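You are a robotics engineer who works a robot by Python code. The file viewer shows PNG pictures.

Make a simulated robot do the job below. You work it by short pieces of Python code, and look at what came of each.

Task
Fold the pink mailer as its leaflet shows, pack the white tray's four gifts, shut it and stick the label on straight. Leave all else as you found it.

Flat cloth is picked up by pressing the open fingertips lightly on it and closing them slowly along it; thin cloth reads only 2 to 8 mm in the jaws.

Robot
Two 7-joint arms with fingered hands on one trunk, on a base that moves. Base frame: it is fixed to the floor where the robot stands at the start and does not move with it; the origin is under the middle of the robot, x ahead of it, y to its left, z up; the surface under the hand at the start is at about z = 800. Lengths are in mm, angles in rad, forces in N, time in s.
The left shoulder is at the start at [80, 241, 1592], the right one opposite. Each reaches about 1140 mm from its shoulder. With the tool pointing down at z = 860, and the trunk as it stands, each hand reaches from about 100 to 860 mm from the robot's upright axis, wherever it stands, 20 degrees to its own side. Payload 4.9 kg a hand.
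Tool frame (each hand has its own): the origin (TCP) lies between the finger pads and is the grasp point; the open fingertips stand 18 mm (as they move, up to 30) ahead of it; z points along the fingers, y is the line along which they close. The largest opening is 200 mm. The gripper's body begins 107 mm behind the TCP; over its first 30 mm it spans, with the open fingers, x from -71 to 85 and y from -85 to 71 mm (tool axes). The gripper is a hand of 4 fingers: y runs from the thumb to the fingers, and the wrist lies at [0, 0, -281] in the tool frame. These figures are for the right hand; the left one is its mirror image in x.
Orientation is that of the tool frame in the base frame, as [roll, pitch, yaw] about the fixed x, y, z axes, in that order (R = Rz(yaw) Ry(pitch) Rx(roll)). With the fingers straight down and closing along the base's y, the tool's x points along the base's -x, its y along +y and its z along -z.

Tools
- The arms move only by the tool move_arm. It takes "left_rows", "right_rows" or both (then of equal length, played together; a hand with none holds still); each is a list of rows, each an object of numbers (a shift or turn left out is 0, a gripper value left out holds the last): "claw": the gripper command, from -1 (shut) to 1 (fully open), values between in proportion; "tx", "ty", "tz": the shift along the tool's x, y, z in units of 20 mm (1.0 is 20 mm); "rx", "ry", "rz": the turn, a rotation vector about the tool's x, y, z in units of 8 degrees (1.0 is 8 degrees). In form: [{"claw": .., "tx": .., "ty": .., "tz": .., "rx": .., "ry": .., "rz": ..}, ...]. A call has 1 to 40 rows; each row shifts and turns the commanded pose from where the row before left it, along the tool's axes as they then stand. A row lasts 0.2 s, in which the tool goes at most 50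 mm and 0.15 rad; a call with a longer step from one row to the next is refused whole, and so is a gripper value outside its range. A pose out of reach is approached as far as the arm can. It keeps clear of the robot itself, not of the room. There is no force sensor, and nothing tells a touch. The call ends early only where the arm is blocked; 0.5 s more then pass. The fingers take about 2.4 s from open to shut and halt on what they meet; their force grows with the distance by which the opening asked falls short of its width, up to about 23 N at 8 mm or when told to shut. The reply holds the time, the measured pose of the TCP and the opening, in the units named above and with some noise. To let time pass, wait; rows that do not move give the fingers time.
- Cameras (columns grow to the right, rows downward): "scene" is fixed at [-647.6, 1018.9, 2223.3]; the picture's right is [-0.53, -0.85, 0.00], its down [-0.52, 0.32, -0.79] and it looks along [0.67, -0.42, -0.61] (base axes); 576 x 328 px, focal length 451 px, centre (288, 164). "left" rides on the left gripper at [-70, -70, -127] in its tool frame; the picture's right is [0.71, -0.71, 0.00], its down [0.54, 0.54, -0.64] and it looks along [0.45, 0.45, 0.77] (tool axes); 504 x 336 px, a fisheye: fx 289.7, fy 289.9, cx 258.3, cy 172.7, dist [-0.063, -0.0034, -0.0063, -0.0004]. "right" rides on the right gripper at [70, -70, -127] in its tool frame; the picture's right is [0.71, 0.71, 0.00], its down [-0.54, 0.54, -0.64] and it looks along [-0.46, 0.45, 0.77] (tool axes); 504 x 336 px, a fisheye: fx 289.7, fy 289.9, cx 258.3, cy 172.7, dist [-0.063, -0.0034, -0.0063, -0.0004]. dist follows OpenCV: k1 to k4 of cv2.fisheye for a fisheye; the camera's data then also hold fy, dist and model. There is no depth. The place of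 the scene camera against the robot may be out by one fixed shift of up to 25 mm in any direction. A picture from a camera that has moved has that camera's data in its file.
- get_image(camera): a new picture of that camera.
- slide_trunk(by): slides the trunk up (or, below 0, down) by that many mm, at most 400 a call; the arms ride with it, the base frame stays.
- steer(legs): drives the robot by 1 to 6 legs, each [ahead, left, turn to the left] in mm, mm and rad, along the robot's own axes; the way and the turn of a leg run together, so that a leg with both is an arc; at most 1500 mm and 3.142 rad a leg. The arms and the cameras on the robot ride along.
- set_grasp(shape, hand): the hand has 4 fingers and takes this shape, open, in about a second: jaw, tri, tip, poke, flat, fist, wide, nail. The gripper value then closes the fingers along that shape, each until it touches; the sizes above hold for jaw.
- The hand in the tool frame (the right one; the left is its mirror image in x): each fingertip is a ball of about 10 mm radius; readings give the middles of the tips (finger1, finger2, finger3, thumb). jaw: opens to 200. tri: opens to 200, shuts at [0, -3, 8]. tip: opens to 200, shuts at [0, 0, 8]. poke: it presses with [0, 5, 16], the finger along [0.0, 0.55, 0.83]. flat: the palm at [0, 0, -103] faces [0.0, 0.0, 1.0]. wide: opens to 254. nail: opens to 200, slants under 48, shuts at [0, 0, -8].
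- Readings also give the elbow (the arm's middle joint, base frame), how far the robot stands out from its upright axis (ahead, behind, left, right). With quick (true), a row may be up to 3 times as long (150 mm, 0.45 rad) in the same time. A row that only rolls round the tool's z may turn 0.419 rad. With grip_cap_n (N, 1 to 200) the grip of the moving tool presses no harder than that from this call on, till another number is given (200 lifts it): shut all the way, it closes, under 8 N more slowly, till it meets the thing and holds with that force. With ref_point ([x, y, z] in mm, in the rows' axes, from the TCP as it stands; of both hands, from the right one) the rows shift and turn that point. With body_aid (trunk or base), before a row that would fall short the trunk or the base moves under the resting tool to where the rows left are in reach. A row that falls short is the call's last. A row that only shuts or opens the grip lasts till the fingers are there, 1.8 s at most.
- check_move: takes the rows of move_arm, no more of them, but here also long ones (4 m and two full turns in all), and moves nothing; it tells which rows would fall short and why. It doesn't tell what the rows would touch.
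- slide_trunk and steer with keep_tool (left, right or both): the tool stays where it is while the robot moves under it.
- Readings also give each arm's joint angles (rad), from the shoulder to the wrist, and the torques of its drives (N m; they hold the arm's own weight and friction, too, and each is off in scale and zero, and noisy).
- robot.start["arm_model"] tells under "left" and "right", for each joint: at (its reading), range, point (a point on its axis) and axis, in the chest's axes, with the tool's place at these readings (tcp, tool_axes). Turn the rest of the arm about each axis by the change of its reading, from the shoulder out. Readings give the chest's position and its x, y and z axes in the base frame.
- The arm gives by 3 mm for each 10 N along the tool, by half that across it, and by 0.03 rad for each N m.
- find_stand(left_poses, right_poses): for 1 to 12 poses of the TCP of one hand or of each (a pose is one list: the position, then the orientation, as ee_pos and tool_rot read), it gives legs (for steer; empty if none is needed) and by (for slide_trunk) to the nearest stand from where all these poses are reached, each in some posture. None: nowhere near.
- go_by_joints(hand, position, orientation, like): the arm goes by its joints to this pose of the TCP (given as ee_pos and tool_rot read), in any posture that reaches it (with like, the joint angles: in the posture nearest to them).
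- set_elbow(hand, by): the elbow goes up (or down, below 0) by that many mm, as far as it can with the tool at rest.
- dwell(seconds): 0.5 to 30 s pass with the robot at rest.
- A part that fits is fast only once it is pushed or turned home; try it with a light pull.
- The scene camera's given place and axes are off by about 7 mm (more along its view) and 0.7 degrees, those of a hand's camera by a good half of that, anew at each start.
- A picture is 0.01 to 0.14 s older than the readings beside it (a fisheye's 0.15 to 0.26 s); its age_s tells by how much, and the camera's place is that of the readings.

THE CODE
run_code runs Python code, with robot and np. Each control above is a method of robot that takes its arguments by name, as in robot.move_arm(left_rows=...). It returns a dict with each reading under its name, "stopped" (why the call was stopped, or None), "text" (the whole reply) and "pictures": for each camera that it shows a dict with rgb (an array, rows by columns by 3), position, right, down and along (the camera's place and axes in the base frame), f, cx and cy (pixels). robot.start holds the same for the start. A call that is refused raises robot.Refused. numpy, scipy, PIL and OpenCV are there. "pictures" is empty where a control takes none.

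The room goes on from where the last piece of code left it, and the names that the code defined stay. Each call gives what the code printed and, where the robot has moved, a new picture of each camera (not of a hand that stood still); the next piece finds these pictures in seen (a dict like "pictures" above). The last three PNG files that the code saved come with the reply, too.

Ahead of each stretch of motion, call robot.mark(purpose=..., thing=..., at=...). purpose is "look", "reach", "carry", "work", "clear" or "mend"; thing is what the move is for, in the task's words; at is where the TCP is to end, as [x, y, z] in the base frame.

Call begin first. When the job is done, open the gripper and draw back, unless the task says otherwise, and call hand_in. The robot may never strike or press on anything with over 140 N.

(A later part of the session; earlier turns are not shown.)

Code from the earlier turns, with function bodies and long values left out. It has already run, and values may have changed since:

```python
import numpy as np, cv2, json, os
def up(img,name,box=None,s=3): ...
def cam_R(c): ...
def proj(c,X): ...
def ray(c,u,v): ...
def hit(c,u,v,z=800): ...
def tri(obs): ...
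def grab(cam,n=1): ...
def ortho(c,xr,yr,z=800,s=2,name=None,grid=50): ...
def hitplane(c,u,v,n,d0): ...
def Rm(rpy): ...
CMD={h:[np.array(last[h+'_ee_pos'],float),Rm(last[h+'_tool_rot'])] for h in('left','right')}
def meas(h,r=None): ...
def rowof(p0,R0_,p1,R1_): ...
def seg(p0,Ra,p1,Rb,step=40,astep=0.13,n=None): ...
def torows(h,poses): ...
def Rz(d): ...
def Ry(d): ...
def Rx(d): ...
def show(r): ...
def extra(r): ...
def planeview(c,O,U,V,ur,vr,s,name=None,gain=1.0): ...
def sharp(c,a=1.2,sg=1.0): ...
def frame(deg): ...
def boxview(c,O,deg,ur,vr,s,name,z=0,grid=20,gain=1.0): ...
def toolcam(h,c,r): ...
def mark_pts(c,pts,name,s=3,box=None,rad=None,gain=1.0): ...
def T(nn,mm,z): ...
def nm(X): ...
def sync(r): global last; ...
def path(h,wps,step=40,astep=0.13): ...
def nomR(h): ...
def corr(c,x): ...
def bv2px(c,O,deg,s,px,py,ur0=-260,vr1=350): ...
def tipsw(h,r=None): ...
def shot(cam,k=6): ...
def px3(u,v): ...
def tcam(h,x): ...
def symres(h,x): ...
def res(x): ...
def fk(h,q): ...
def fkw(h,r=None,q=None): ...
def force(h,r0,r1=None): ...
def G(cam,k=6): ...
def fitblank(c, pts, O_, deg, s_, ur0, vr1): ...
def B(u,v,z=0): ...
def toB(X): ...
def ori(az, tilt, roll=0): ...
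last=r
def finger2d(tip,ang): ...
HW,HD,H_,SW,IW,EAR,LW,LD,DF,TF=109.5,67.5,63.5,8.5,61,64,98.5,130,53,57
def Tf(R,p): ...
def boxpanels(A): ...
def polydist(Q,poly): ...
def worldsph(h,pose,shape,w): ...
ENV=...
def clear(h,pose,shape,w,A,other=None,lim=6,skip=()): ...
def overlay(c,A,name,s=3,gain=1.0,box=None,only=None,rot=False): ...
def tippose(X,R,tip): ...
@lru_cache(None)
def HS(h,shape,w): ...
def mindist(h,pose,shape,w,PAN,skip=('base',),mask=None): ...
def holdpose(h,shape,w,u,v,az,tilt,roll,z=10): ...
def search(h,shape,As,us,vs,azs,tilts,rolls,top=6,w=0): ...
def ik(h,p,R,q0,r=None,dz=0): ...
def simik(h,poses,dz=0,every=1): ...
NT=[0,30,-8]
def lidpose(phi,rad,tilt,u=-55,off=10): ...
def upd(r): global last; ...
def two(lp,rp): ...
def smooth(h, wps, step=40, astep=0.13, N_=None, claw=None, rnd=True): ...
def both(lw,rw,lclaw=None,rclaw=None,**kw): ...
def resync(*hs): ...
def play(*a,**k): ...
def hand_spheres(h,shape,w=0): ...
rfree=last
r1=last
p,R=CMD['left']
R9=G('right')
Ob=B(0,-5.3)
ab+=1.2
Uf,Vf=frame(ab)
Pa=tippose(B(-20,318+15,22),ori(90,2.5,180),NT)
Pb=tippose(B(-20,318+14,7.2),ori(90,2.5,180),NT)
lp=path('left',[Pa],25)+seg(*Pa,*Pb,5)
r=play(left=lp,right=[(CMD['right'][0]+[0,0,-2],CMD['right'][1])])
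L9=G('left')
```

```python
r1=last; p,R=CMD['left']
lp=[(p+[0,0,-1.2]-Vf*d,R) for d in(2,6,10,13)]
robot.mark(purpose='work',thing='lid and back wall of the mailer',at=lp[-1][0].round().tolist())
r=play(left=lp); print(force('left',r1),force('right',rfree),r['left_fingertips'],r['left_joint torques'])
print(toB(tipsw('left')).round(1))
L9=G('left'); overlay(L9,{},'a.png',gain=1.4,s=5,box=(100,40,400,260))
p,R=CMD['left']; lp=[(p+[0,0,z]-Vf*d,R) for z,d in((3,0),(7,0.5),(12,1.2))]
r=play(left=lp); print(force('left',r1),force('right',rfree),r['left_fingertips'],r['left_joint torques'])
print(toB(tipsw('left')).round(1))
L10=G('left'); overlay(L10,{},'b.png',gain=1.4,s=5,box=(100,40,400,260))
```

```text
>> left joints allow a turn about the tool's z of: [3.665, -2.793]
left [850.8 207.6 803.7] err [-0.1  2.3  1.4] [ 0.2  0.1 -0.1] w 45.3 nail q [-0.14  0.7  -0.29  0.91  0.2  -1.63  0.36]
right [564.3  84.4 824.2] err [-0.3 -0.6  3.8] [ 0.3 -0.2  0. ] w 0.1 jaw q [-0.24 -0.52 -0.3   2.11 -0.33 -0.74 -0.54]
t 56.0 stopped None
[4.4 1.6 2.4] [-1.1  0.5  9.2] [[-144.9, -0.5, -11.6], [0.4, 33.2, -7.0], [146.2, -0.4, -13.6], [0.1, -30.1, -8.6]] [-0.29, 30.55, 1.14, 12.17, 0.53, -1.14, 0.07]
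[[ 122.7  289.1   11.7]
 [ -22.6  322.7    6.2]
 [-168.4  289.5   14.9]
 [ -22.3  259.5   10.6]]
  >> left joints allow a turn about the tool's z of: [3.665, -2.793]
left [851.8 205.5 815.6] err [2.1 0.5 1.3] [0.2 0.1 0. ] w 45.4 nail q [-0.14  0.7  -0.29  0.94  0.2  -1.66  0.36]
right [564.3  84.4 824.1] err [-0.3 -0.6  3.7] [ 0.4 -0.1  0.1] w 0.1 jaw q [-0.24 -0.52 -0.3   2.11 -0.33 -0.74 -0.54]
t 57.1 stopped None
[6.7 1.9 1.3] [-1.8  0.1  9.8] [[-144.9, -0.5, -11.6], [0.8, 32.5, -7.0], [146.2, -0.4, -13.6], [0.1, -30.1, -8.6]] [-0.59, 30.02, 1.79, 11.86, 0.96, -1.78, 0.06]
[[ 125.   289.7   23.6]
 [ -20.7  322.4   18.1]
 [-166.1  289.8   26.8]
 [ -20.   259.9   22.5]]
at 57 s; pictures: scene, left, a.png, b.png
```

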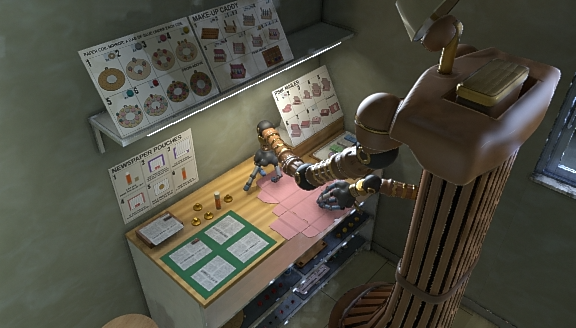

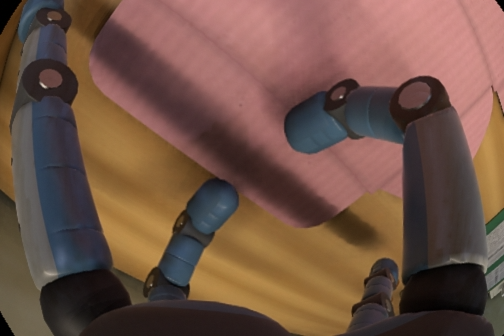

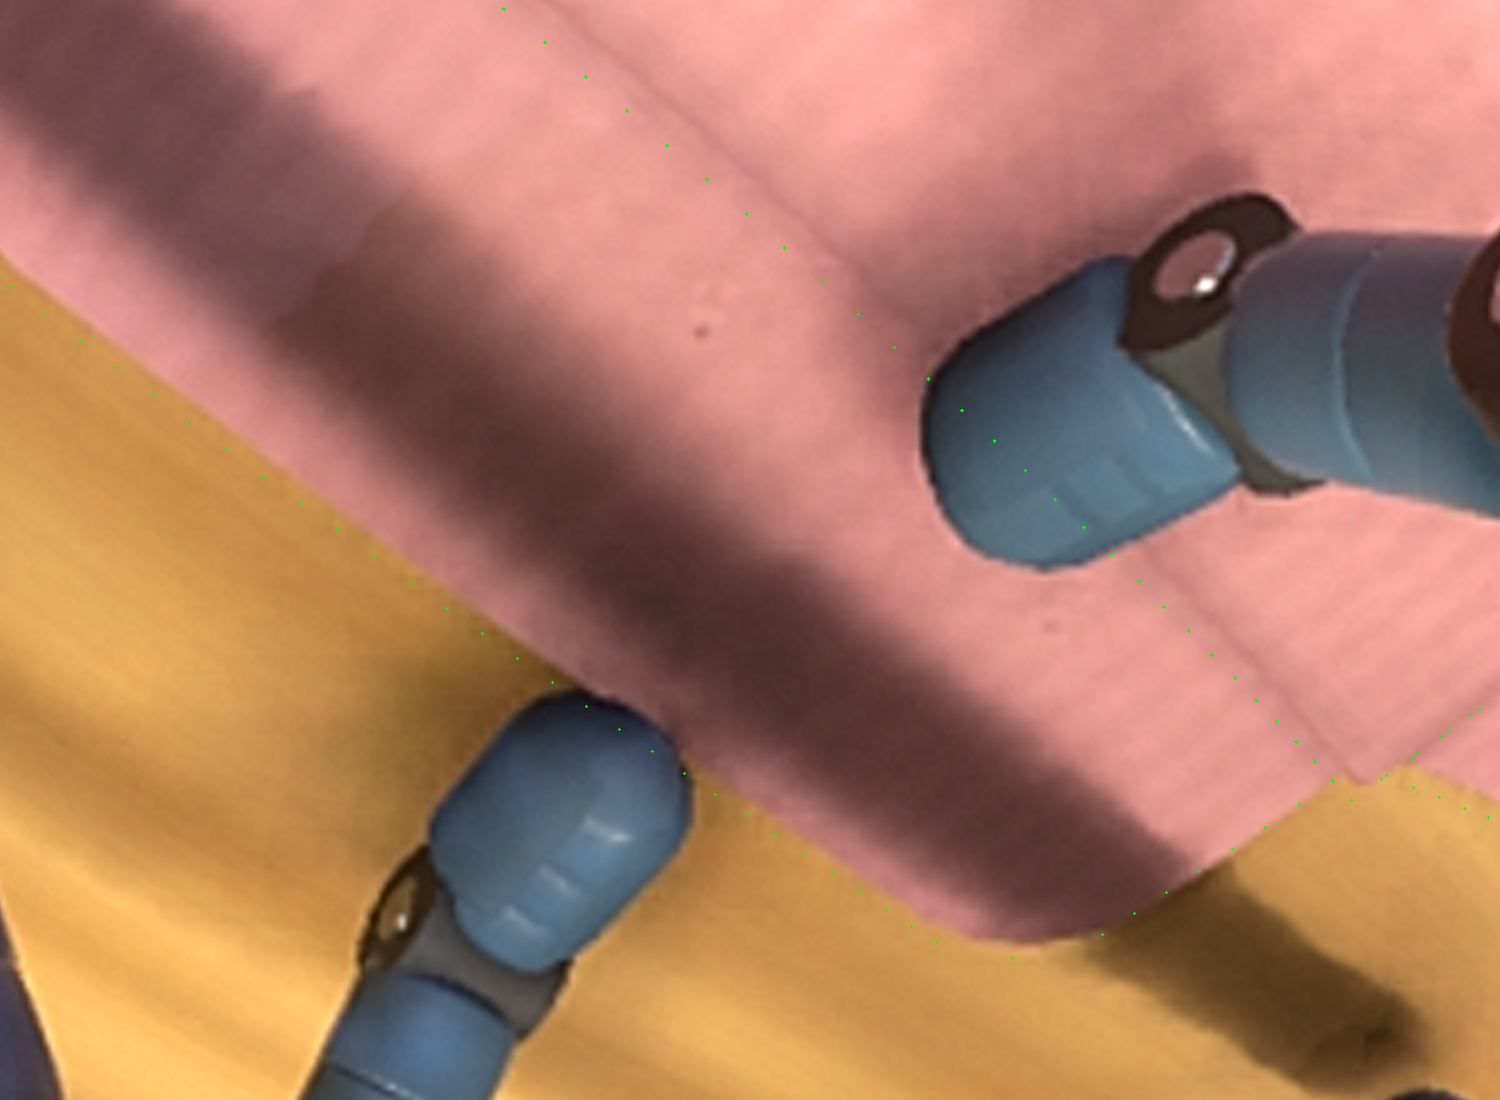

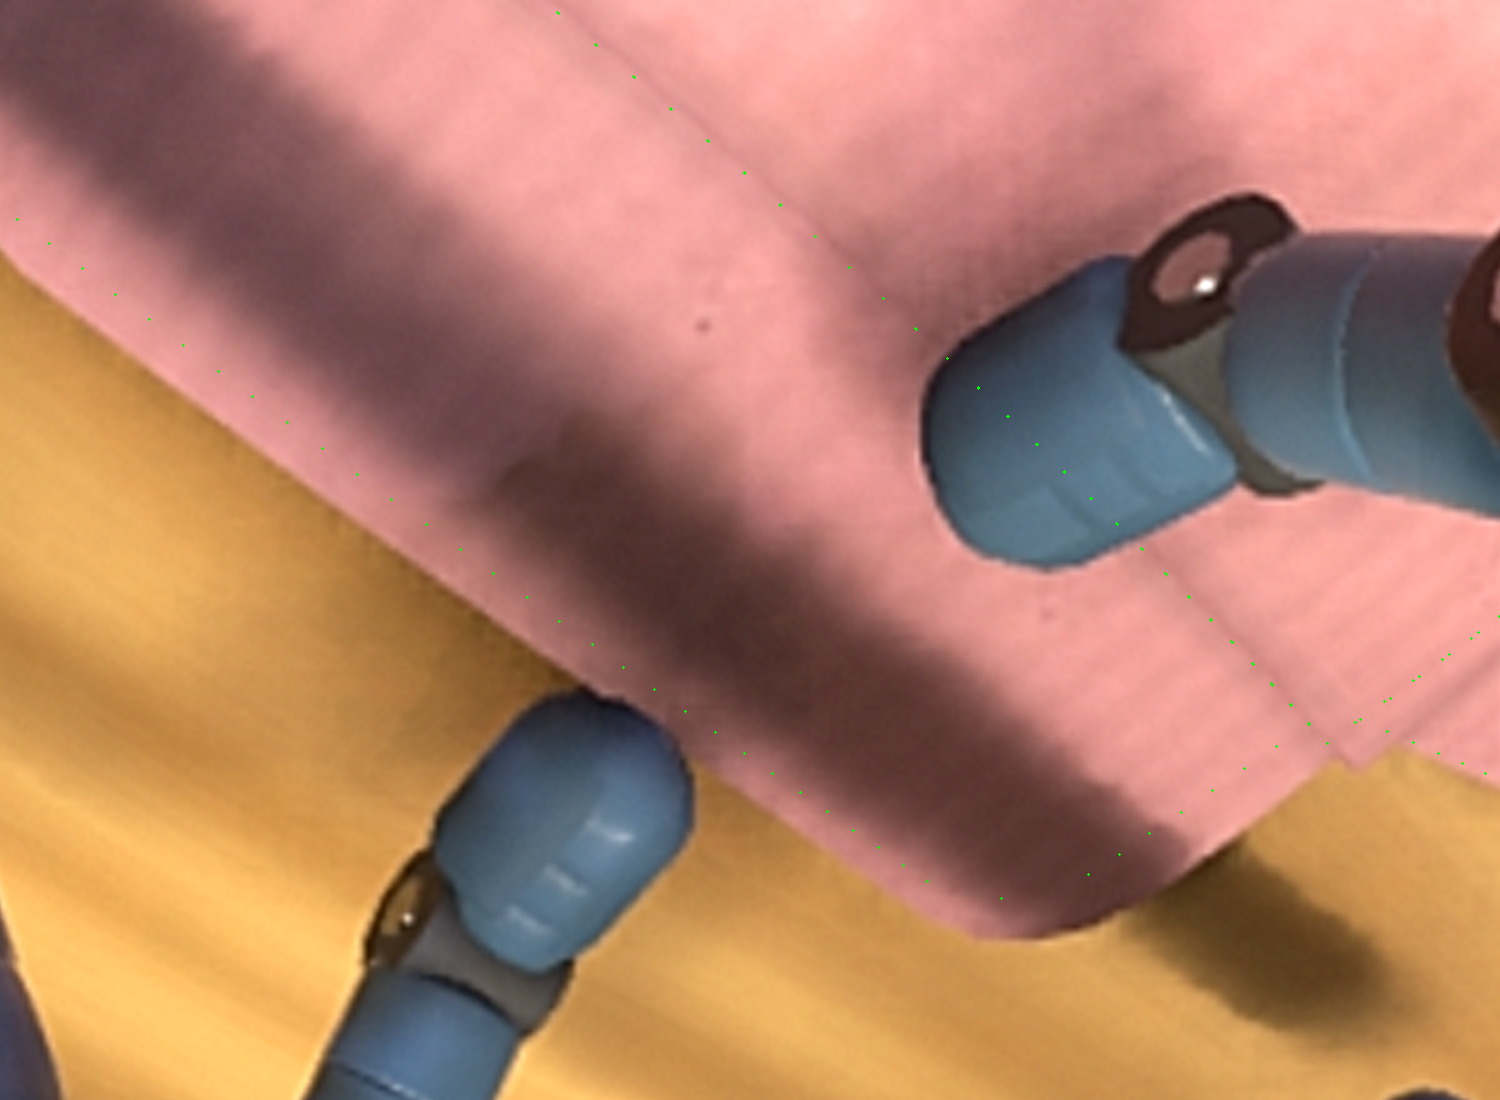

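```python
p,R=CMD['left']; lp=[]; a0_=np.radians(12.6); c0=p-Vf*54.2*np.cos(a0_)-np.array([0,0,54.2*np.sin(a0_)])
for a,rr in((20,54),(30,54),(42,54),(54,54.3),(66,54.6),(78,55)):
    a_=np.radians(a); lp.append((c0+Vf*rr*np.cos(a_)+[0,0,rr*np.sin(a_)],R))
robot.mark(purpose='work',thing='lid and back wall of the mailer',at=lp[-1][0].round().tolist())
r=play(left=lp); print(force('left',r1),force('right',rfree),r['left_fingertips'],r['left_joint torques'])
print(toB(tipsw('left')).round(1))
L10=G('left');R10=G('right'); overlay(L10,dict(tuck=78),'a.png',gain=1.3); overlay(R10,dict(tuck=78),'b.png',rot=True,gain=1.3)
```

```text
>> left joints allow a turn about the tool's z of: [3.84, -2.967]
left [810.9 196.5 856.8] err [1.4 1.5 0.5] [0.2 0.3 0.1] w 41.4 nail q [-0.12  0.59 -0.29  1.22  0.18 -1.83  0.39]
right [564.   84.5 824.1] err [-0.6 -0.5  3.7] [ 0.4 -0.1  0.1] w 0.1 jaw q [-0.24 -0.52 -0.3   2.11 -0.33 -0.74 -0.54]
t 59.4 stopped None
[2.2 0.2 2.6] [-2.4  0.3  9.7] [[-144.9, -0.5, -11.6], [-0.4, 30.5, -7.2], [146.2, -0.4, -13.6], [0.1, -30.1, -8.6]] [0.58, 31.41, 2.64, 13.7, 0.39, -0.01, 0.03]
[[ 123.8  248.    64.8]
 [ -20.7  278.6   59.5]
 [-167.3  247.9   68. ]
 [ -21.2  218.1   63.9]]
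at 59 s; pictures: scene, left, a.png, b.png
```

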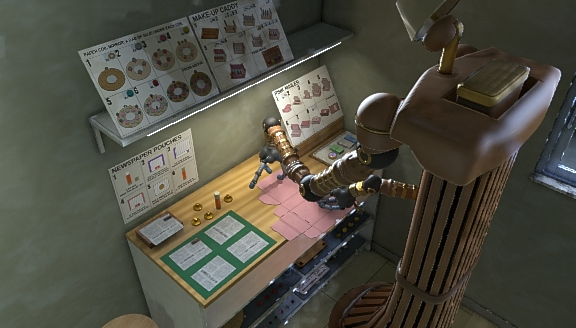

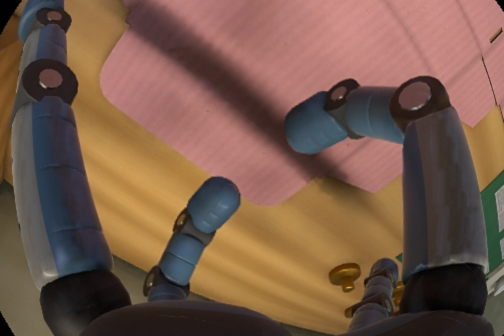

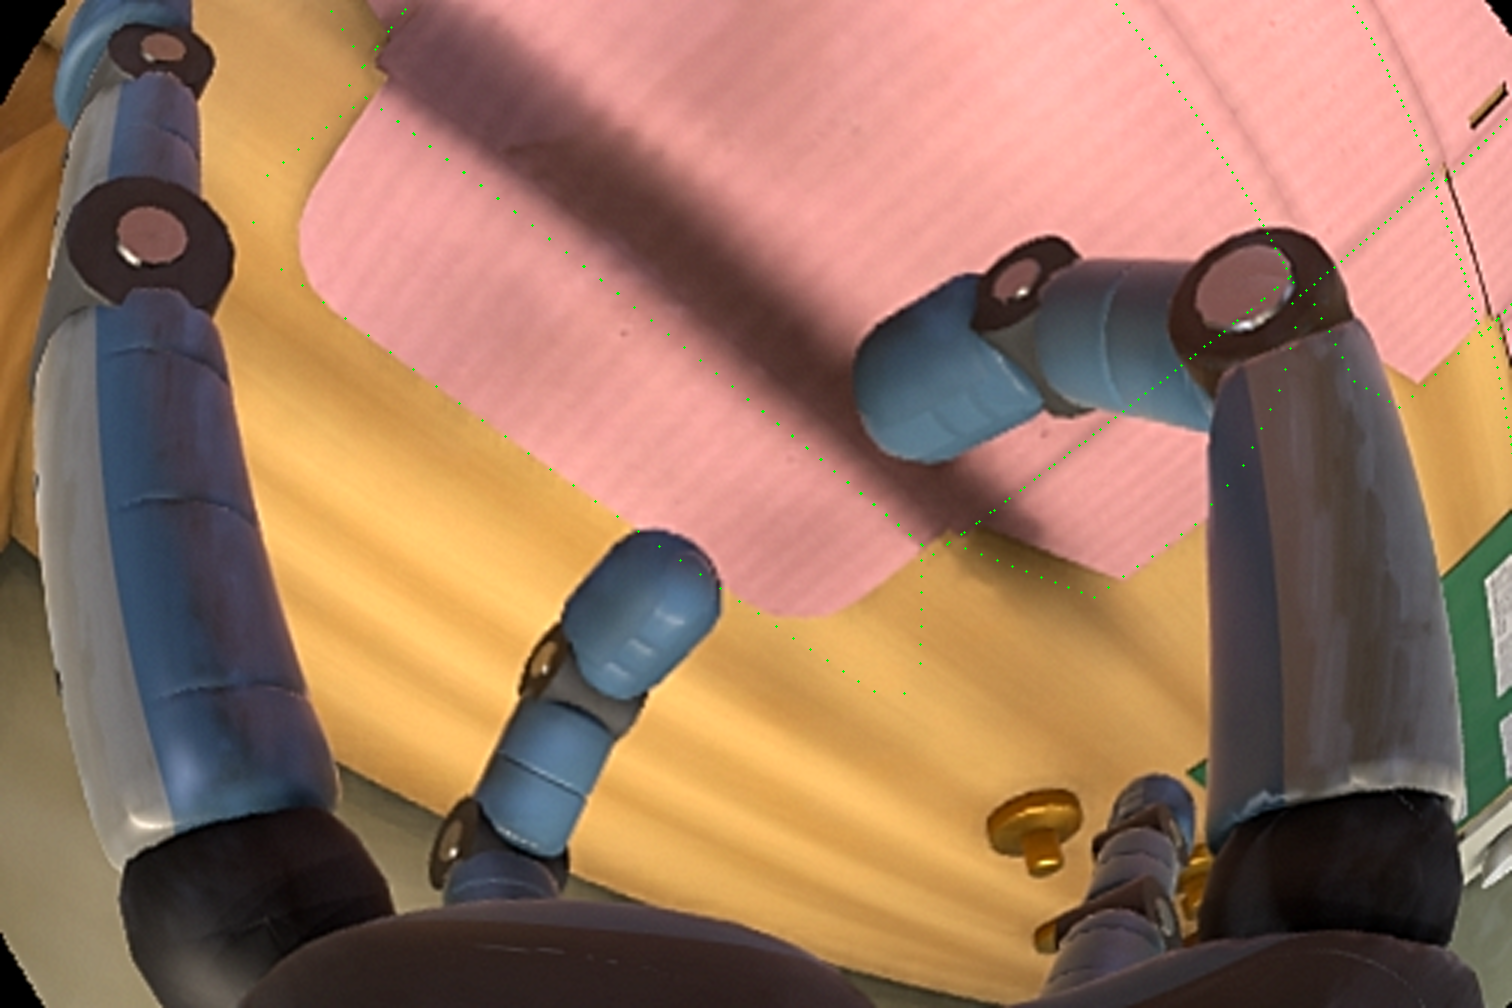

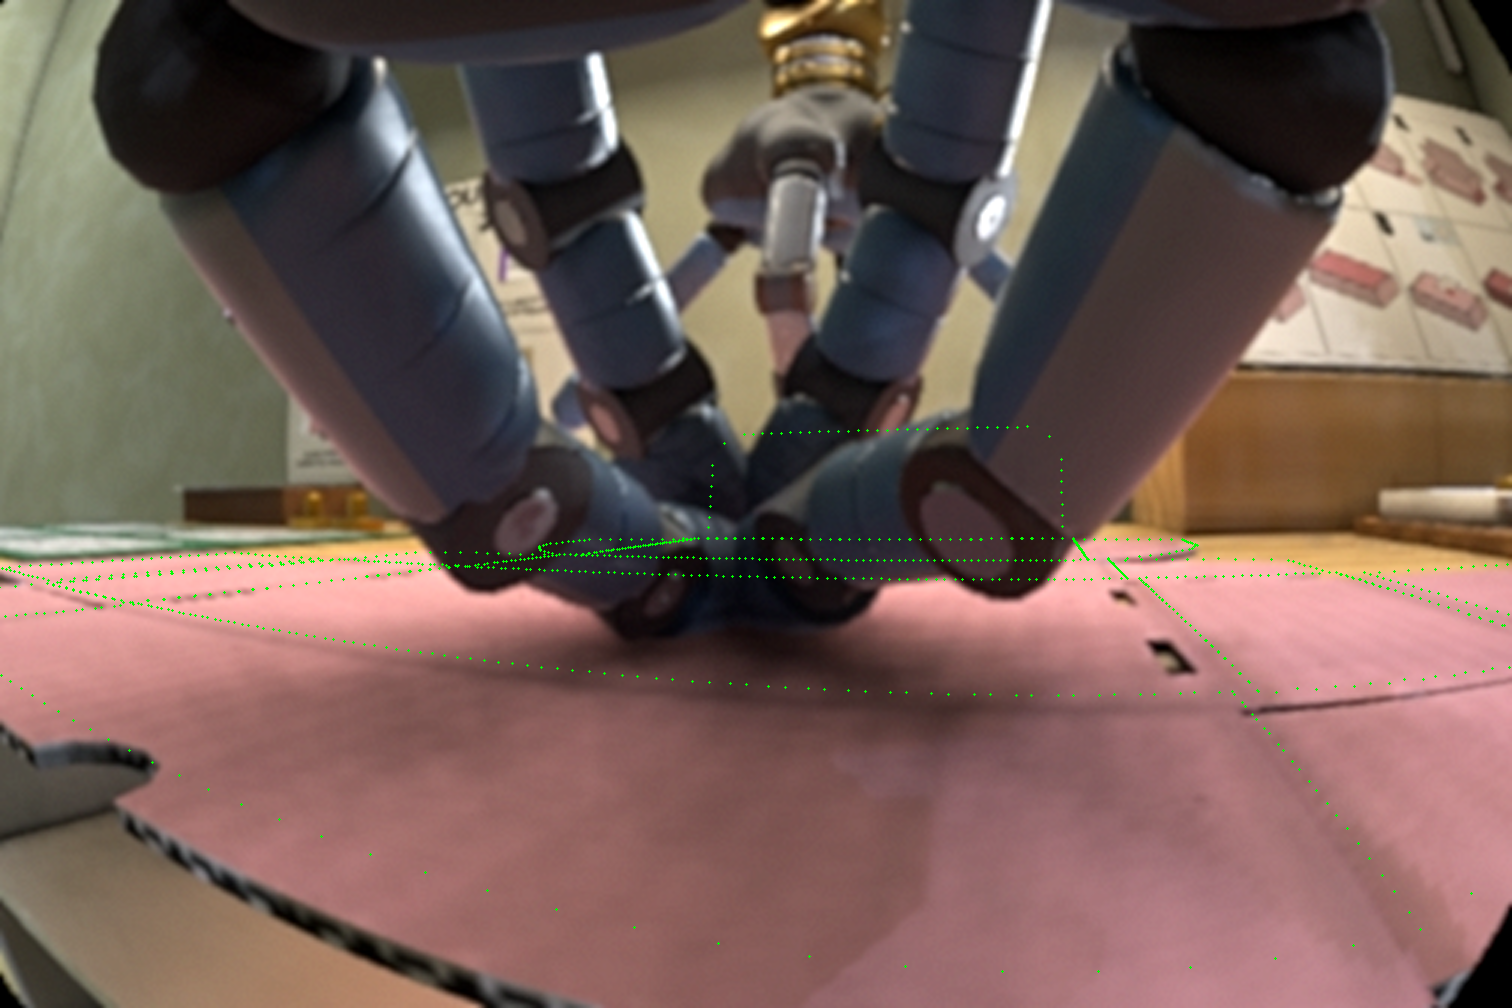

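```python
boxview(sharp(L10),Ob,ab,(-200,120),(20,340),4,'a.png',gain=1.2); boxview(sharp(R10),Ob,ab,(-140,200),(-150,100),4,'b.png',gain=1.3)
```

```text
at 59 s; pictures: a.png, b.png
```

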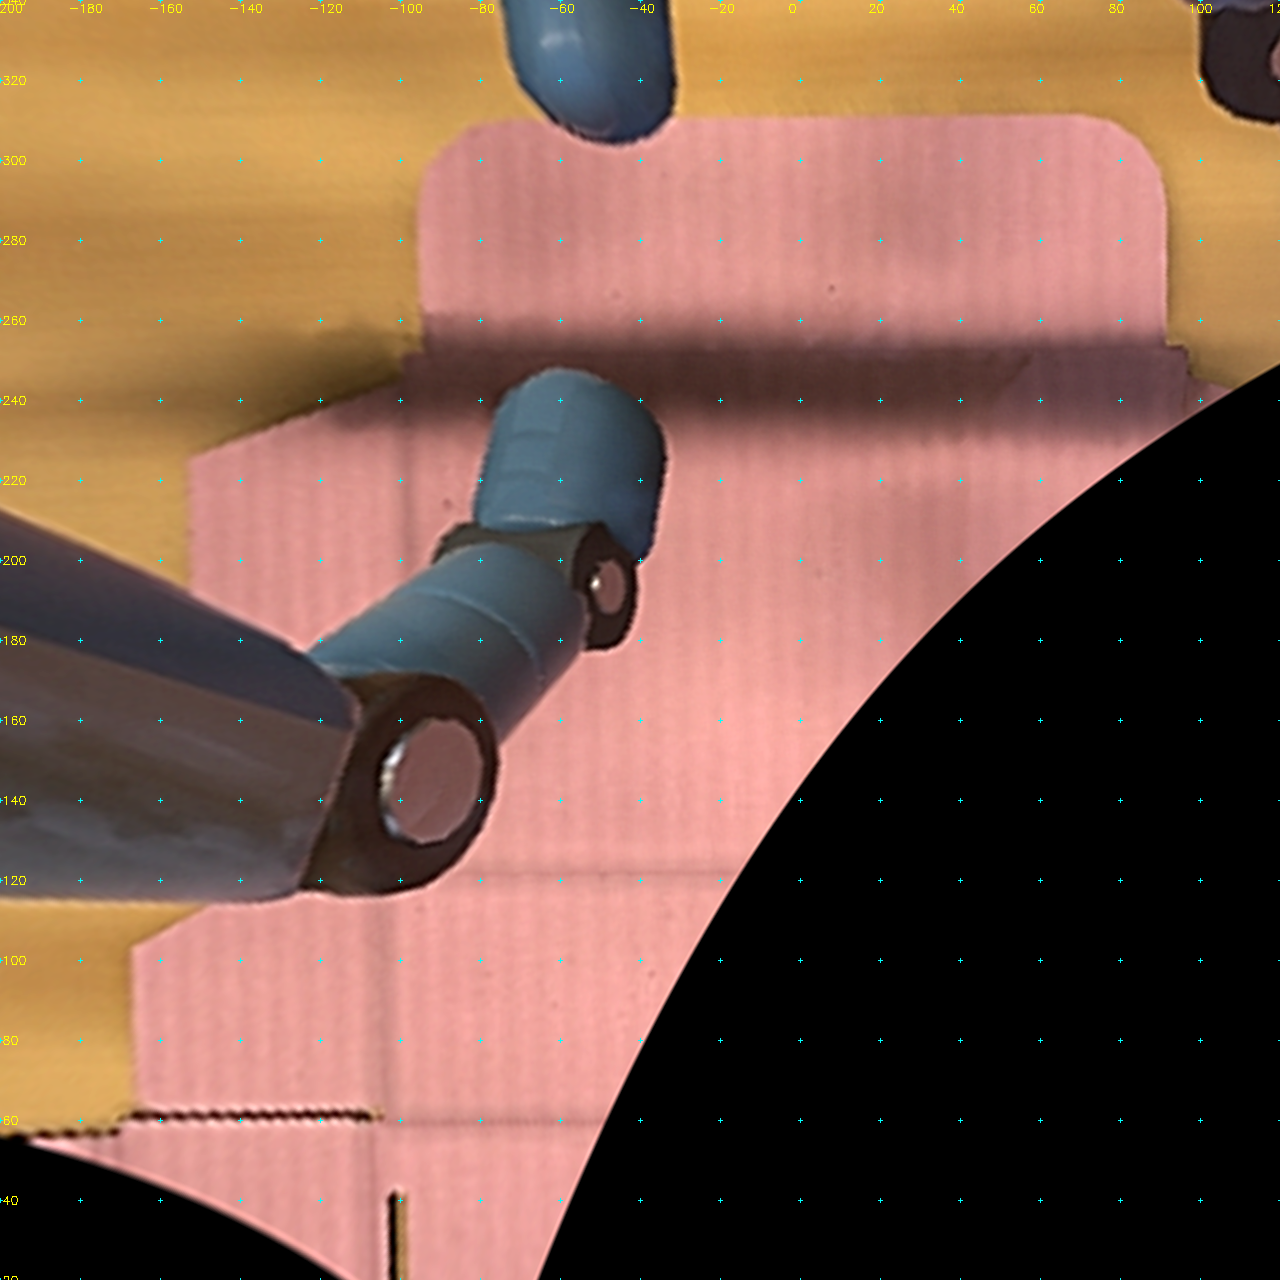

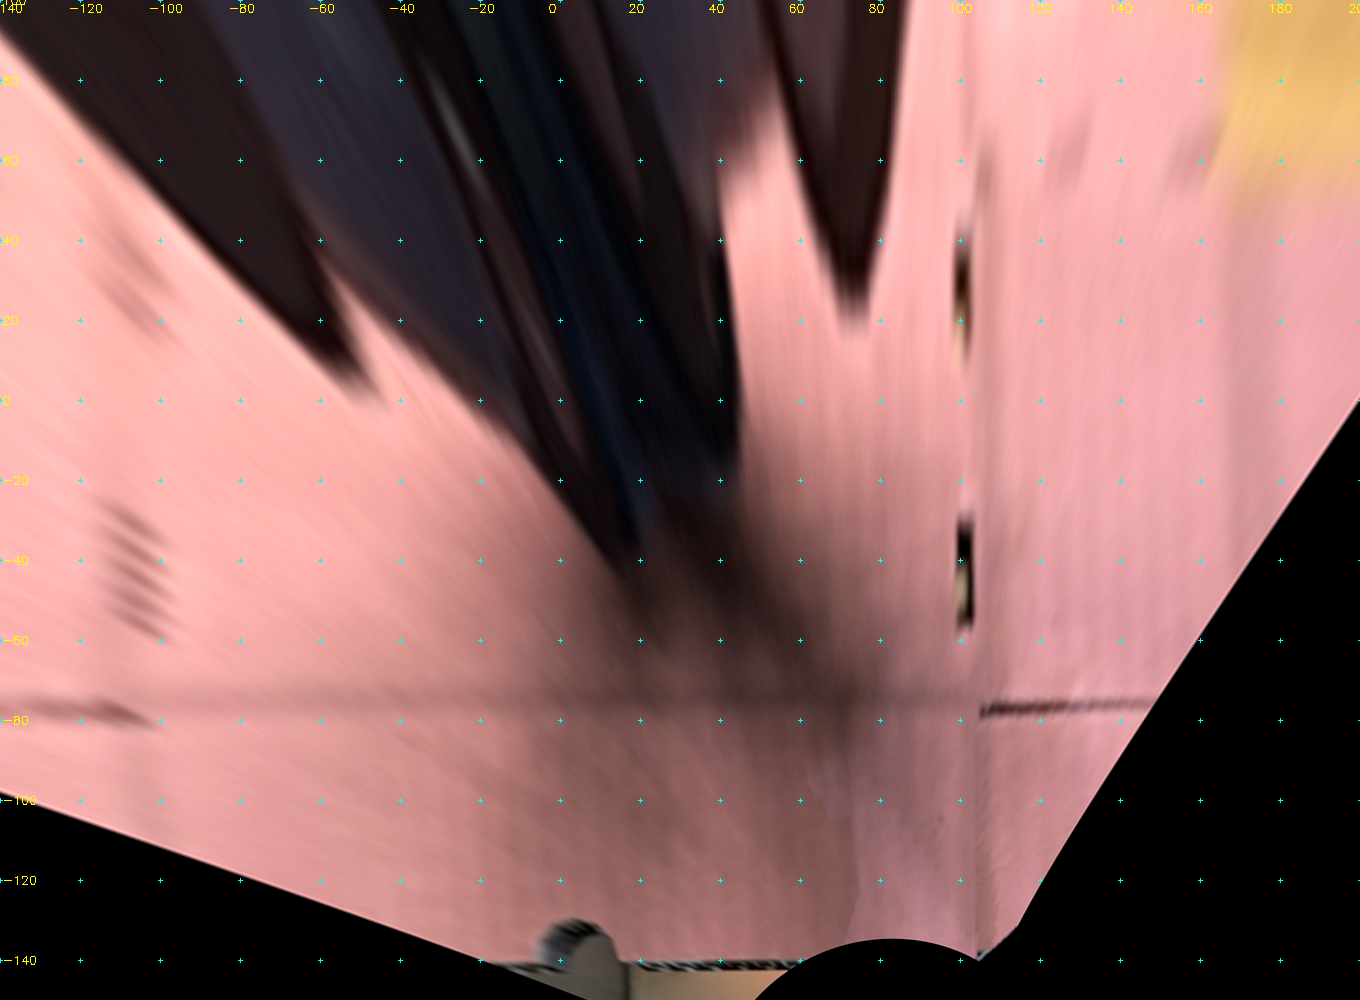

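```python
Ob=B(0.7,-8.3); ab+=0.4; Uf,Vf=frame(ab); print(nm(Ob),ab)
robot.mark(purpose='mend',thing='lid and back wall of the mailer',at=B(-180,205,20).round().tolist())
upd(robot.set_grasp(shape='jaw',hand='left')); print(last['left_fingertips'],toB(tipsw('left')).round())
TC=[0,0,11]
Pl=tippose(B(-186,205,45),ori(180,52,45),TC)
lw=[(B(-70,235,125),ori(200,12,45)),(B(-150,212,115),ori(185,35,45)),Pl]
p,R=CMD['right']; tb=toB(tipsw('right')); print(tb.round(1)); dv=-57-tb[[0,3],1].mean()
lp=smooth('left',lw,claw=-1,N_=16)
rp=[(p,R)]*3+[(p+[0,0,6],R),(p+[0,0,12]+Vf*dv*0.1,R),(p+[0,0,13]+Vf*dv*0.4,R),(p+[0,0,13]+Vf*dv*0.7,R),(p+[0,0,11]+Vf*dv*0.95,R),(p+[0,0,7]+Vf*dv,R)]
rp+=[(p+[0,0,7-(i+1)*9.5/7]+Vf*dv,R) for i in range(7)]
print(len(lp),len(rp))
for i,a in enumerate(lp):
    c1=clear('left',a,'jaw',int(max(0,200-12*i)),dict(B=6),lim=20)
    if c1: print(i,c1[:3])
simik('left',lp,every=5); print(robot.check_move(left_rows=torows('left',lp),right_rows=torows('right',rp))['text'])
```

```text
[577.7 -37.6 803. ] 14.443707414047857
[[-110.0, 0.7, 7.6], [0.0, 107.4, 8.8], [110.4, -0.2, 7.6], [-0.2, -107.4, 9.7]] [[  90.  256.   46.]
 [ -20.  363.   40.]
 [-131.  256.   47.]
 [ -21.  148.   49.]]
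[[18.4 -8.9 10.6]
 [16.7 -0.9 20.6]
 [29.8  3.3 22. ]
 [30.3 -6.2 11.3]]
16 16
0 [-0.09  0.56 -0.3   1.31  0.2  -1.86  0.32] 0.0 0.0 elbow [ 453.  142. 1081.] wrist [ 832.   -8. 1158.]
5 [ 0.07  0.46 -0.3   1.6   0.33 -1.92 -0.09] 0.0 0.0 elbow [ 418.  181. 1056.] wrist [ 792.   81. 1206.]
10 [ 0.24  0.38 -0.18  1.61  0.64 -1.89 -0.49] 0.0 0.0 elbow [ 381.  219. 1037.] wrist [ 775.  237. 1166.]
15 [ 0.37  0.41 -0.07  1.22  0.93 -1.85 -0.92] 0.0 0.0 elbow [ 387.  253. 1045.] wrist [ 784.  375. 1031.]
every row is in reach
left fingertips at the last pose, as now bent (base frame): [[657.0, 281.0, 912.0], [807.0, 320.0, 911.0], [783.0, 413.0, 789.0], [633.0, 374.0, 790.0]]
right fingertips at the last pose, as now bent (base frame): [[516.0, 81.0, 807.0], [523.0, 85.0, 817.0], [531.0, 73.0, 818.0], [522.0, 70.0, 808.0]]
at 60 s; pictures: scene, left
```

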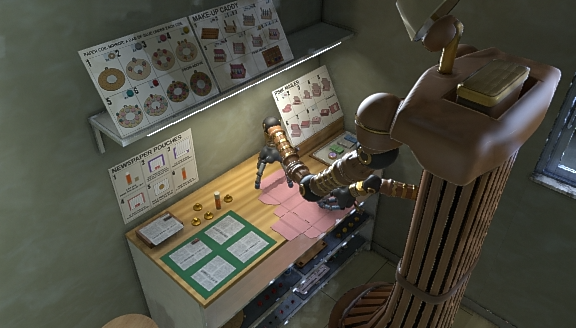

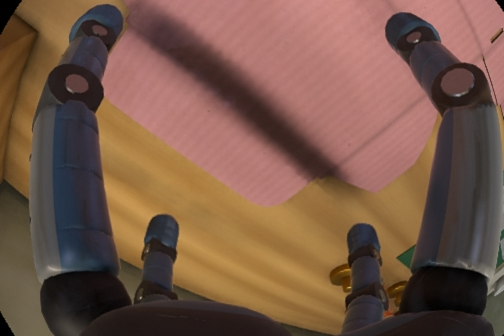

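```python
r=play(left=lp,right=rp); print(force('right',rfree),r['left_fingertips'])
print(toB(tipsw('right')).round(1),toB(tipsw('left')).round(1))
L11=G('left');R11=G('right');S11=G('scene'); overlay(L11,{},'a.png',gain=1.2); overlay(R11,{},'b.png',rot=True,gain=1.3); up(S11['rgb'],'c.png',(210,130,400,260),8)
```

```text
>> left joints allow a turn about the tool's z of: [2.094, -4.014]
  >> right joints allow a turn about the tool's z of: [0.175, -3.491]
left [717.9 353.6 855.5] err [0.2 0.8 0.7] [-0.1 -0.1  0.2] w 93.4 jaw q [ 0.36  0.41 -0.06  1.23  0.92 -1.85 -0.93]
right [517.4  73.5 819.1] err [0.6 0.8 1.2] [ 0.1 -0.1  0.1] w 0.1 jaw q [-0.23 -0.62 -0.34  2.14 -0.42 -0.69 -0.5 ]
t 64.3 stopped None
[5.5 3.3 1.5] [[-56.2, -0.7, 8.8], [0.1, 54.3, 7.6], [53.8, -0.2, 8.4], [0.6, -58.0, 7.8]]
[[ 17.8 -57.2   5.3]
 [ 15.7 -48.8  15.5]
 [ 28.8 -44.6  17. ]
 [ 29.7 -53.9   6.3]] [[-164.2  165.2   78. ]
 [-165.9  243.9   78.1]
 [-212.3  243.2   17.2]
 [-214.6  164.7   15. ]]
at 67 s; pictures: scene, right, left, a.png, b.png, c.png
```

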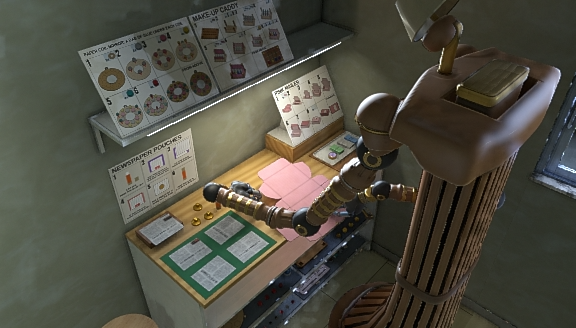

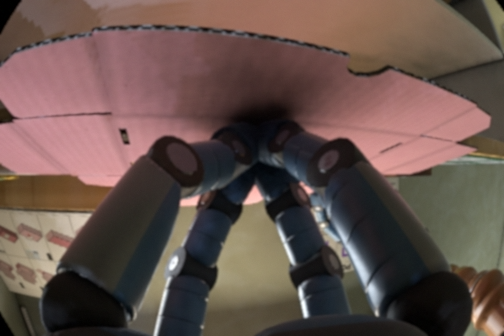

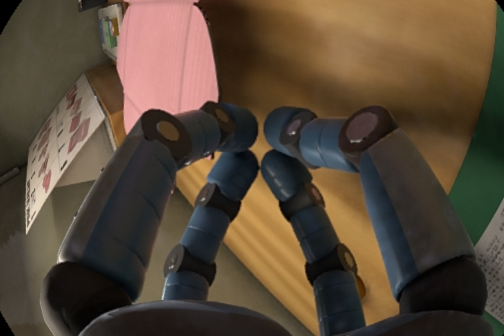

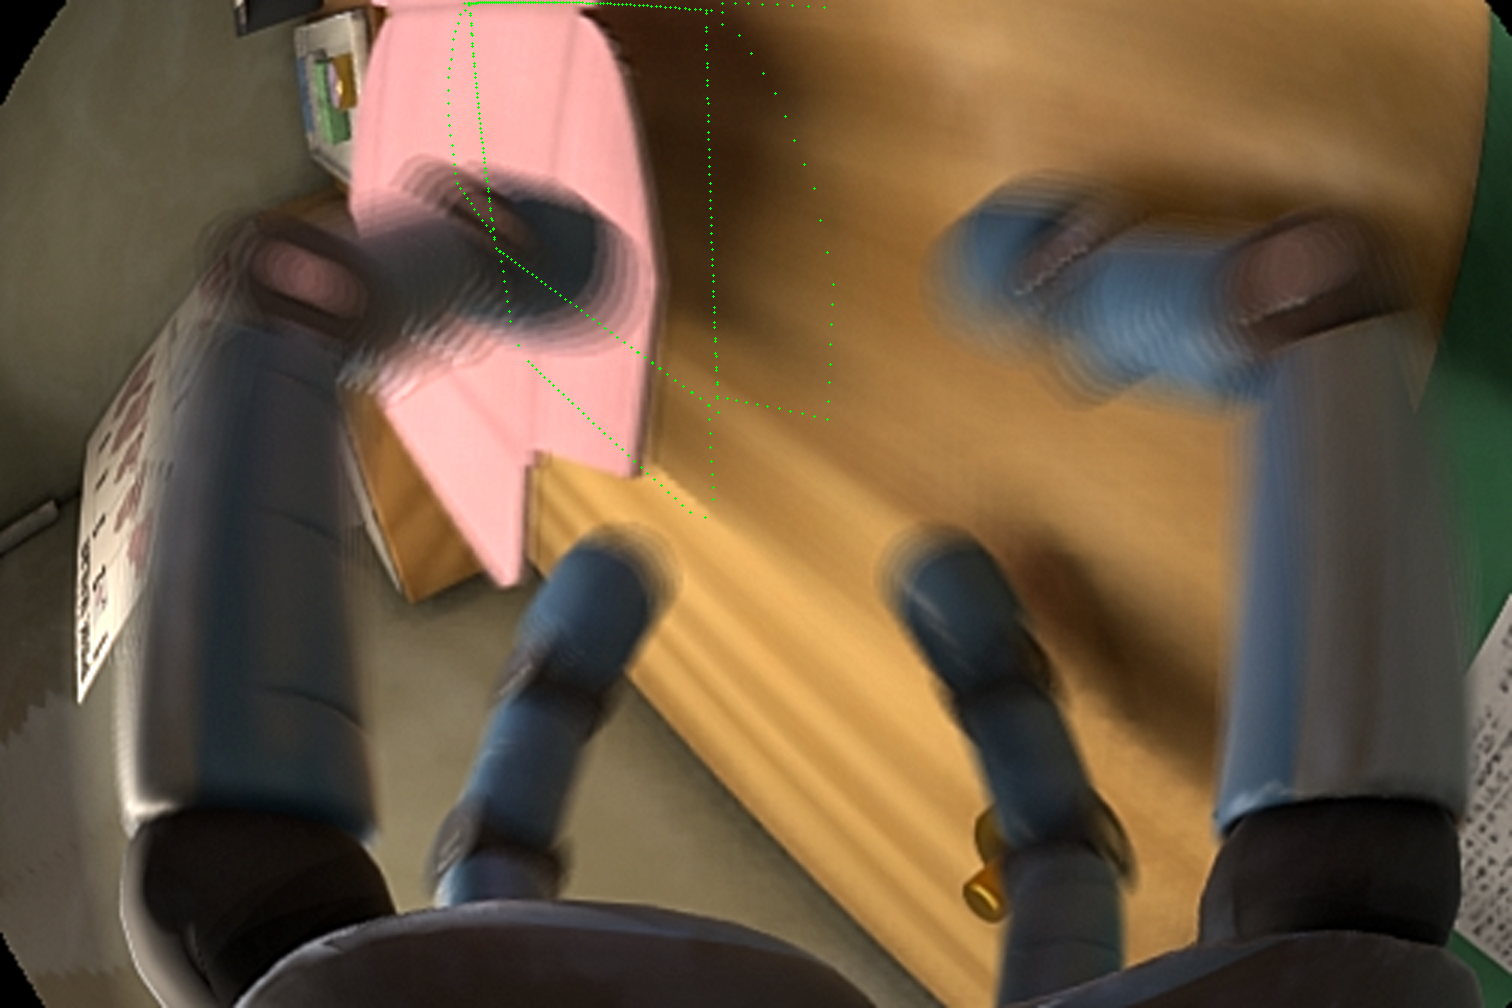

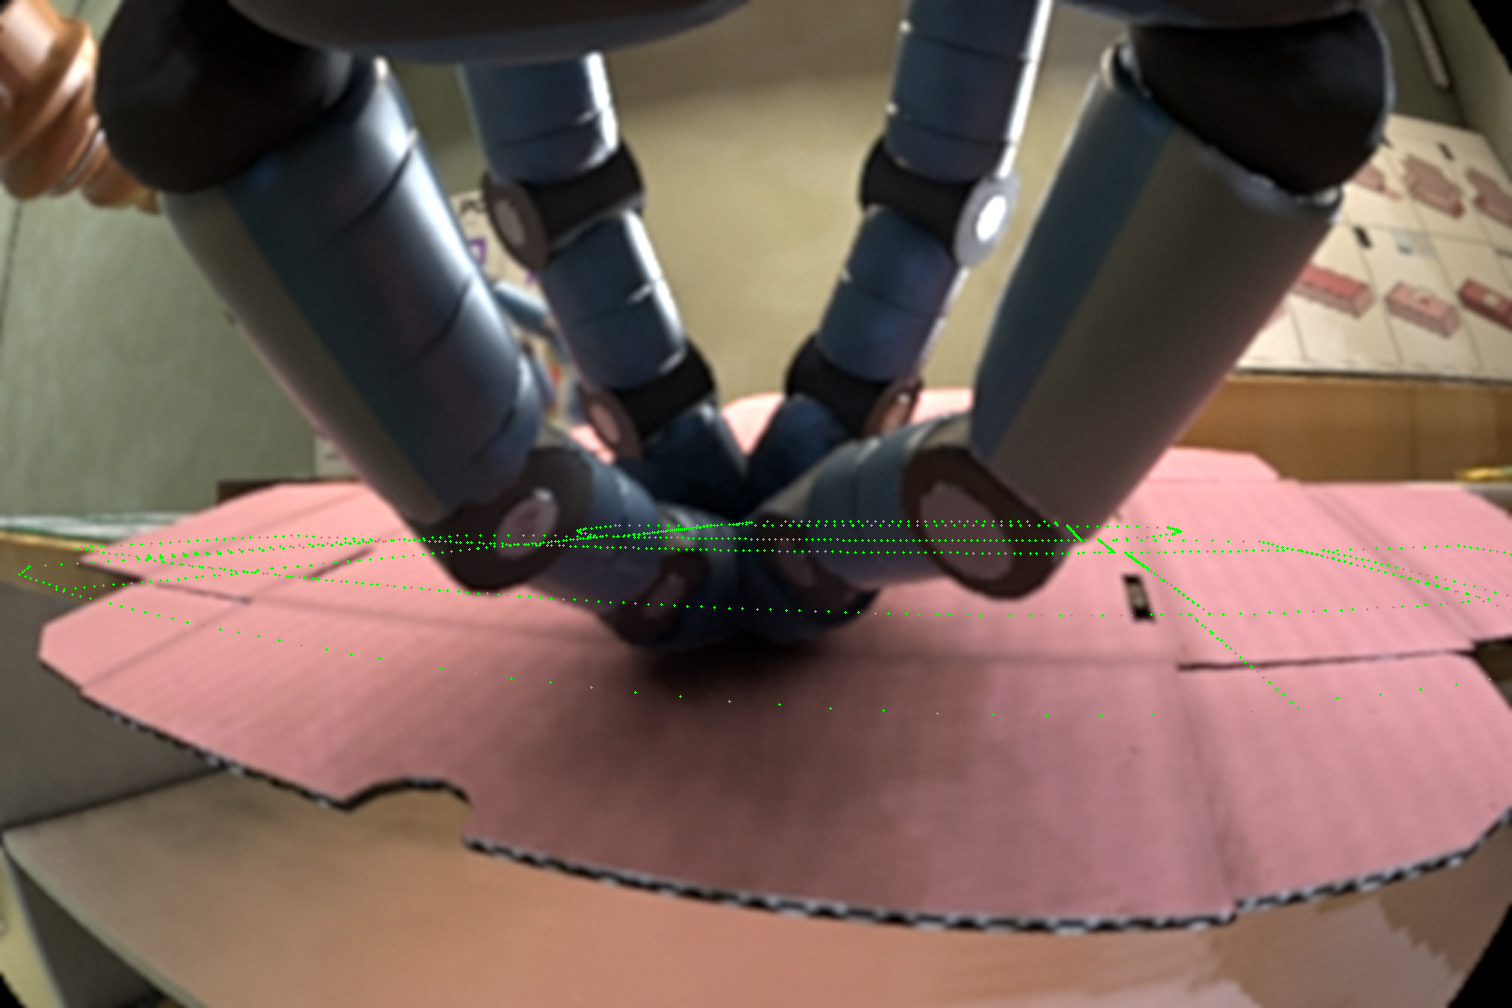

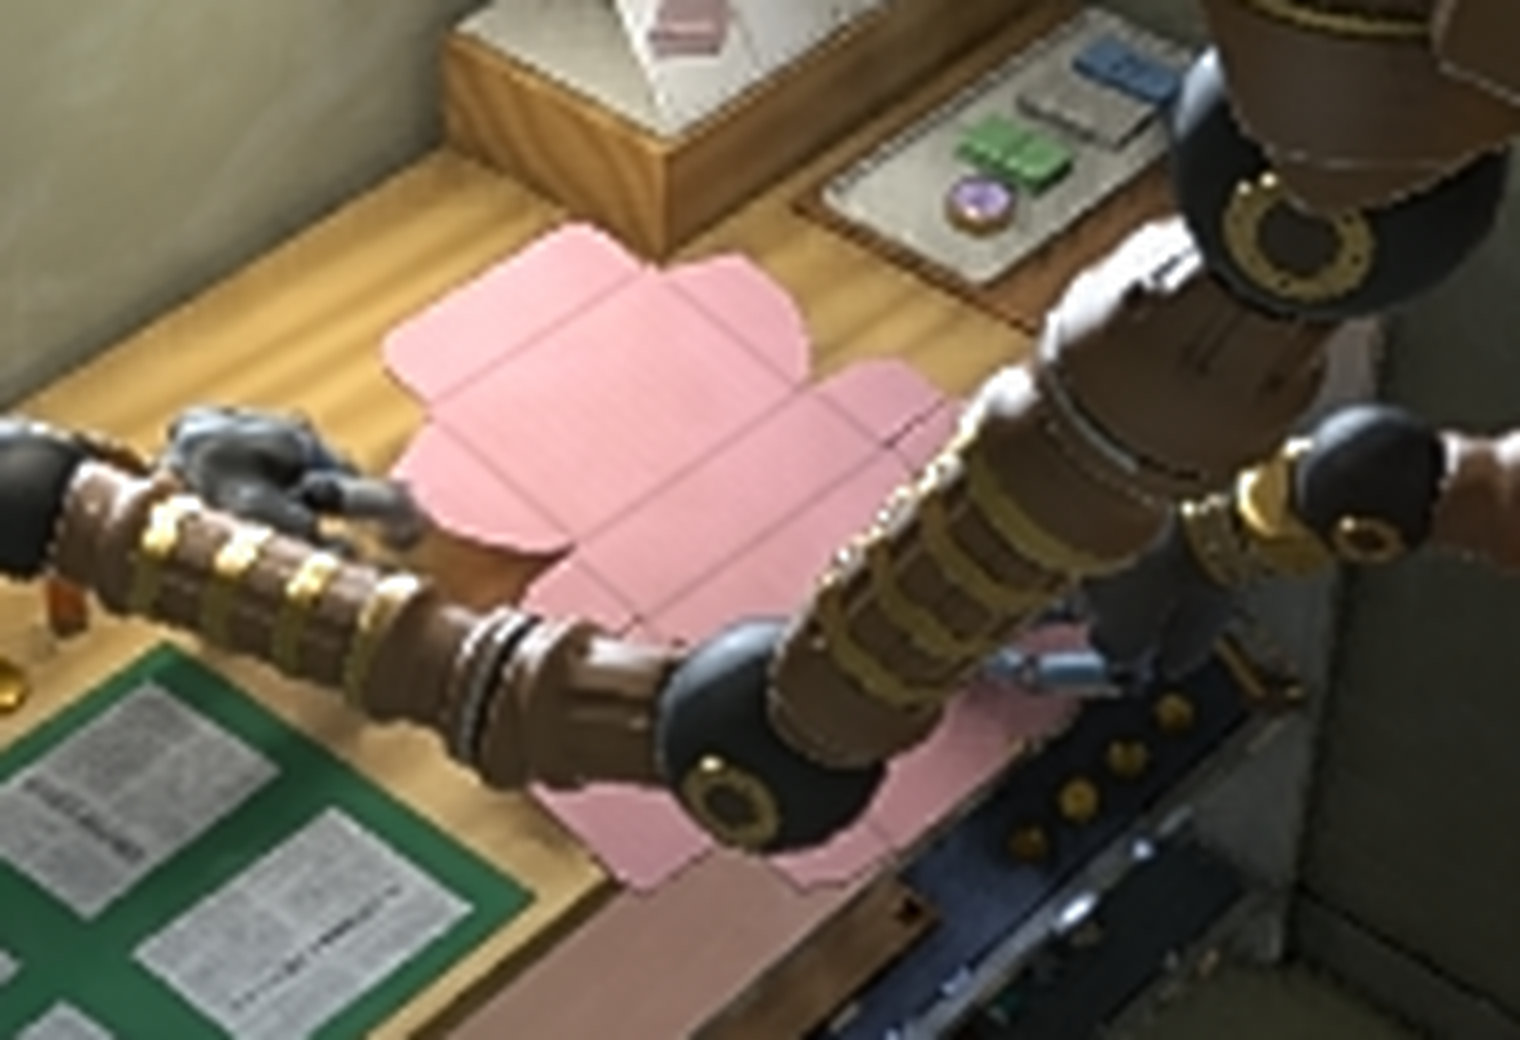

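```python
_bp=boxpanels
def boxpanels(A):
    out=_bp(A)
    if A.get('tip'):
        pv=np.array([0,-31,-2.5]); Rr=Rx(A['tip']); M=Tf(Rr,pv-Rr@pv); out={k:(M@v[0],v[1]) for k,v in out.items()}
    return out
L11=G('left');R11=G('right')
A=dict(tip=13,B=-1); overlay(L11,A,'a.png',gain=1.2); overlay(R11,A,'b.png',rot=True,gain=1.3)
def pushed(h,pose,key,A,rng,panels,shape='jaw',w=0):
    # least angle of crease `key` (scanning down from the top) at which the hand just touches
    X,rad,names=worldsph(h,pose,shape,w); Xb=toB(X)
    for a in rng:
        pan=boxpanels({**A,key:a})
        for k in panels:
            M,poly=pan[k]; Lc=(Xb-M[:3,3])@M[:3,:3]; d=np.hypot(polydist(Lc[:,:2],poly),Lc[:,2]+1.1)-rad-1.1
            if d.min()<0: i=d.argmin(); return a,k,names[i],Lc[i,:2].round().tolist()
    return None
def lidp(phi,rho,u,az,tilt,off):
    a=np.radians(phi); return tippose(B(u,HD+rho*np.cos(a)+off*np.sin(a),rho*np.sin(a)-off*np.cos(a)),ori(az,tilt,45+180-az if 0 else 45),TC)
W=[lidp(18,140,-135,180,55,22),lidp(30,135,-125,178,58,26),lidp(45,125,-112,170,60,30),lidp(60,112,-100,158,60,28),lidp(75,100,-90,146,60,24),lidp(90,90,-80,136,58,20),lidp(105,85,-75,130,55,19),lidp(115,85,-75,128,53,19)]
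for w_ in W:
    print(toB(w_[0]+w_[1]@TC).round(),pushed('left',w_,'B',{},np.arange(150,0,-1),['B','lid','dL','eBL','tuck']),[c for c in clear('left',w_,'jaw',0,dict(B=170),lim=15) if c[0] in ENV or c[0] in('oL','iL','sL')])
simik('left',W)
```

```text
[-135.  207.   22.] (np.int64(37), 'dL', 'f1m', [71.0, 63.0]) [('table', 'f3tip', 10)]
[-125.  197.   45.] (np.int64(49), 'dL', 'f1p', [80.0, 63.0]) []
[-112.  177.   67.] (np.int64(60), 'dL', 'f1p', [86.0, 56.0]) []
[-100.  148.   83.] (np.int64(69), 'dL', 'f1p', [96.0, 56.0]) []
[-90. 117.  90.] (np.int64(78), 'dL', 'f1p', [89.0, 39.0]) []
[-80.  88.  90.] (np.int64(89), 'lid', 'f1tip', [-82.0, 33.0]) []
[-75.  64.  87.] (np.int64(104), 'lid', 'f1tip', [-78.0, 29.0]) []
[-75.  49.  85.] (np.int64(113), 'lid', 'f1tip', [-78.0, 30.0]) []
0 [ 0.3   0.39 -0.06  1.17  0.97 -1.76 -0.93] 0.0 0.0 elbow [ 383.  237. 1040.] wrist [784. 333. 995.]
1 [ 0.29  0.38 -0.05  1.21  1.02 -1.82 -0.92] 0.0 0.0 elbow [ 381.  235. 1039.] wrist [ 783.  331. 1005.]
2 [ 0.28  0.41 -0.07  1.2   1.05 -1.92 -0.95] 0.0 0.0 elbow [ 392.  235. 1045.] wrist [ 798.  320. 1018.]
3 [ 0.37  0.46 -0.29  1.17  1.14 -2.01 -1.  ] 1.1 0.2 elbow [ 407.  251. 1055.] wrist [ 819.  293. 1034.]
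4 [ 0.53  0.55 -0.7   1.15  1.34 -2.01 -1.03] 0.6 0.1 elbow [ 421.  287. 1073.] wrist [ 834.  258. 1042.]
5 [ 0.59  0.61 -0.94  1.18  1.43 -2.01 -1.08] 0.1 0.0 elbow [ 431.  304. 1085.] wrist [ 835.  217. 1050.]
6 [ 0.64  0.62 -1.07  1.26  1.43 -2.01 -1.09] 0.0 0.0 elbow [ 428.  313. 1086.] wrist [ 822.  188. 1060.]
7 [ 0.68  0.61 -1.13  1.33  1.42 -2.01 -1.08] 0.0 0.0 elbow [ 418.  319. 1082.] wrist [ 808.  177. 1066.]
at 67 s; pictures: a.png, b.png
```

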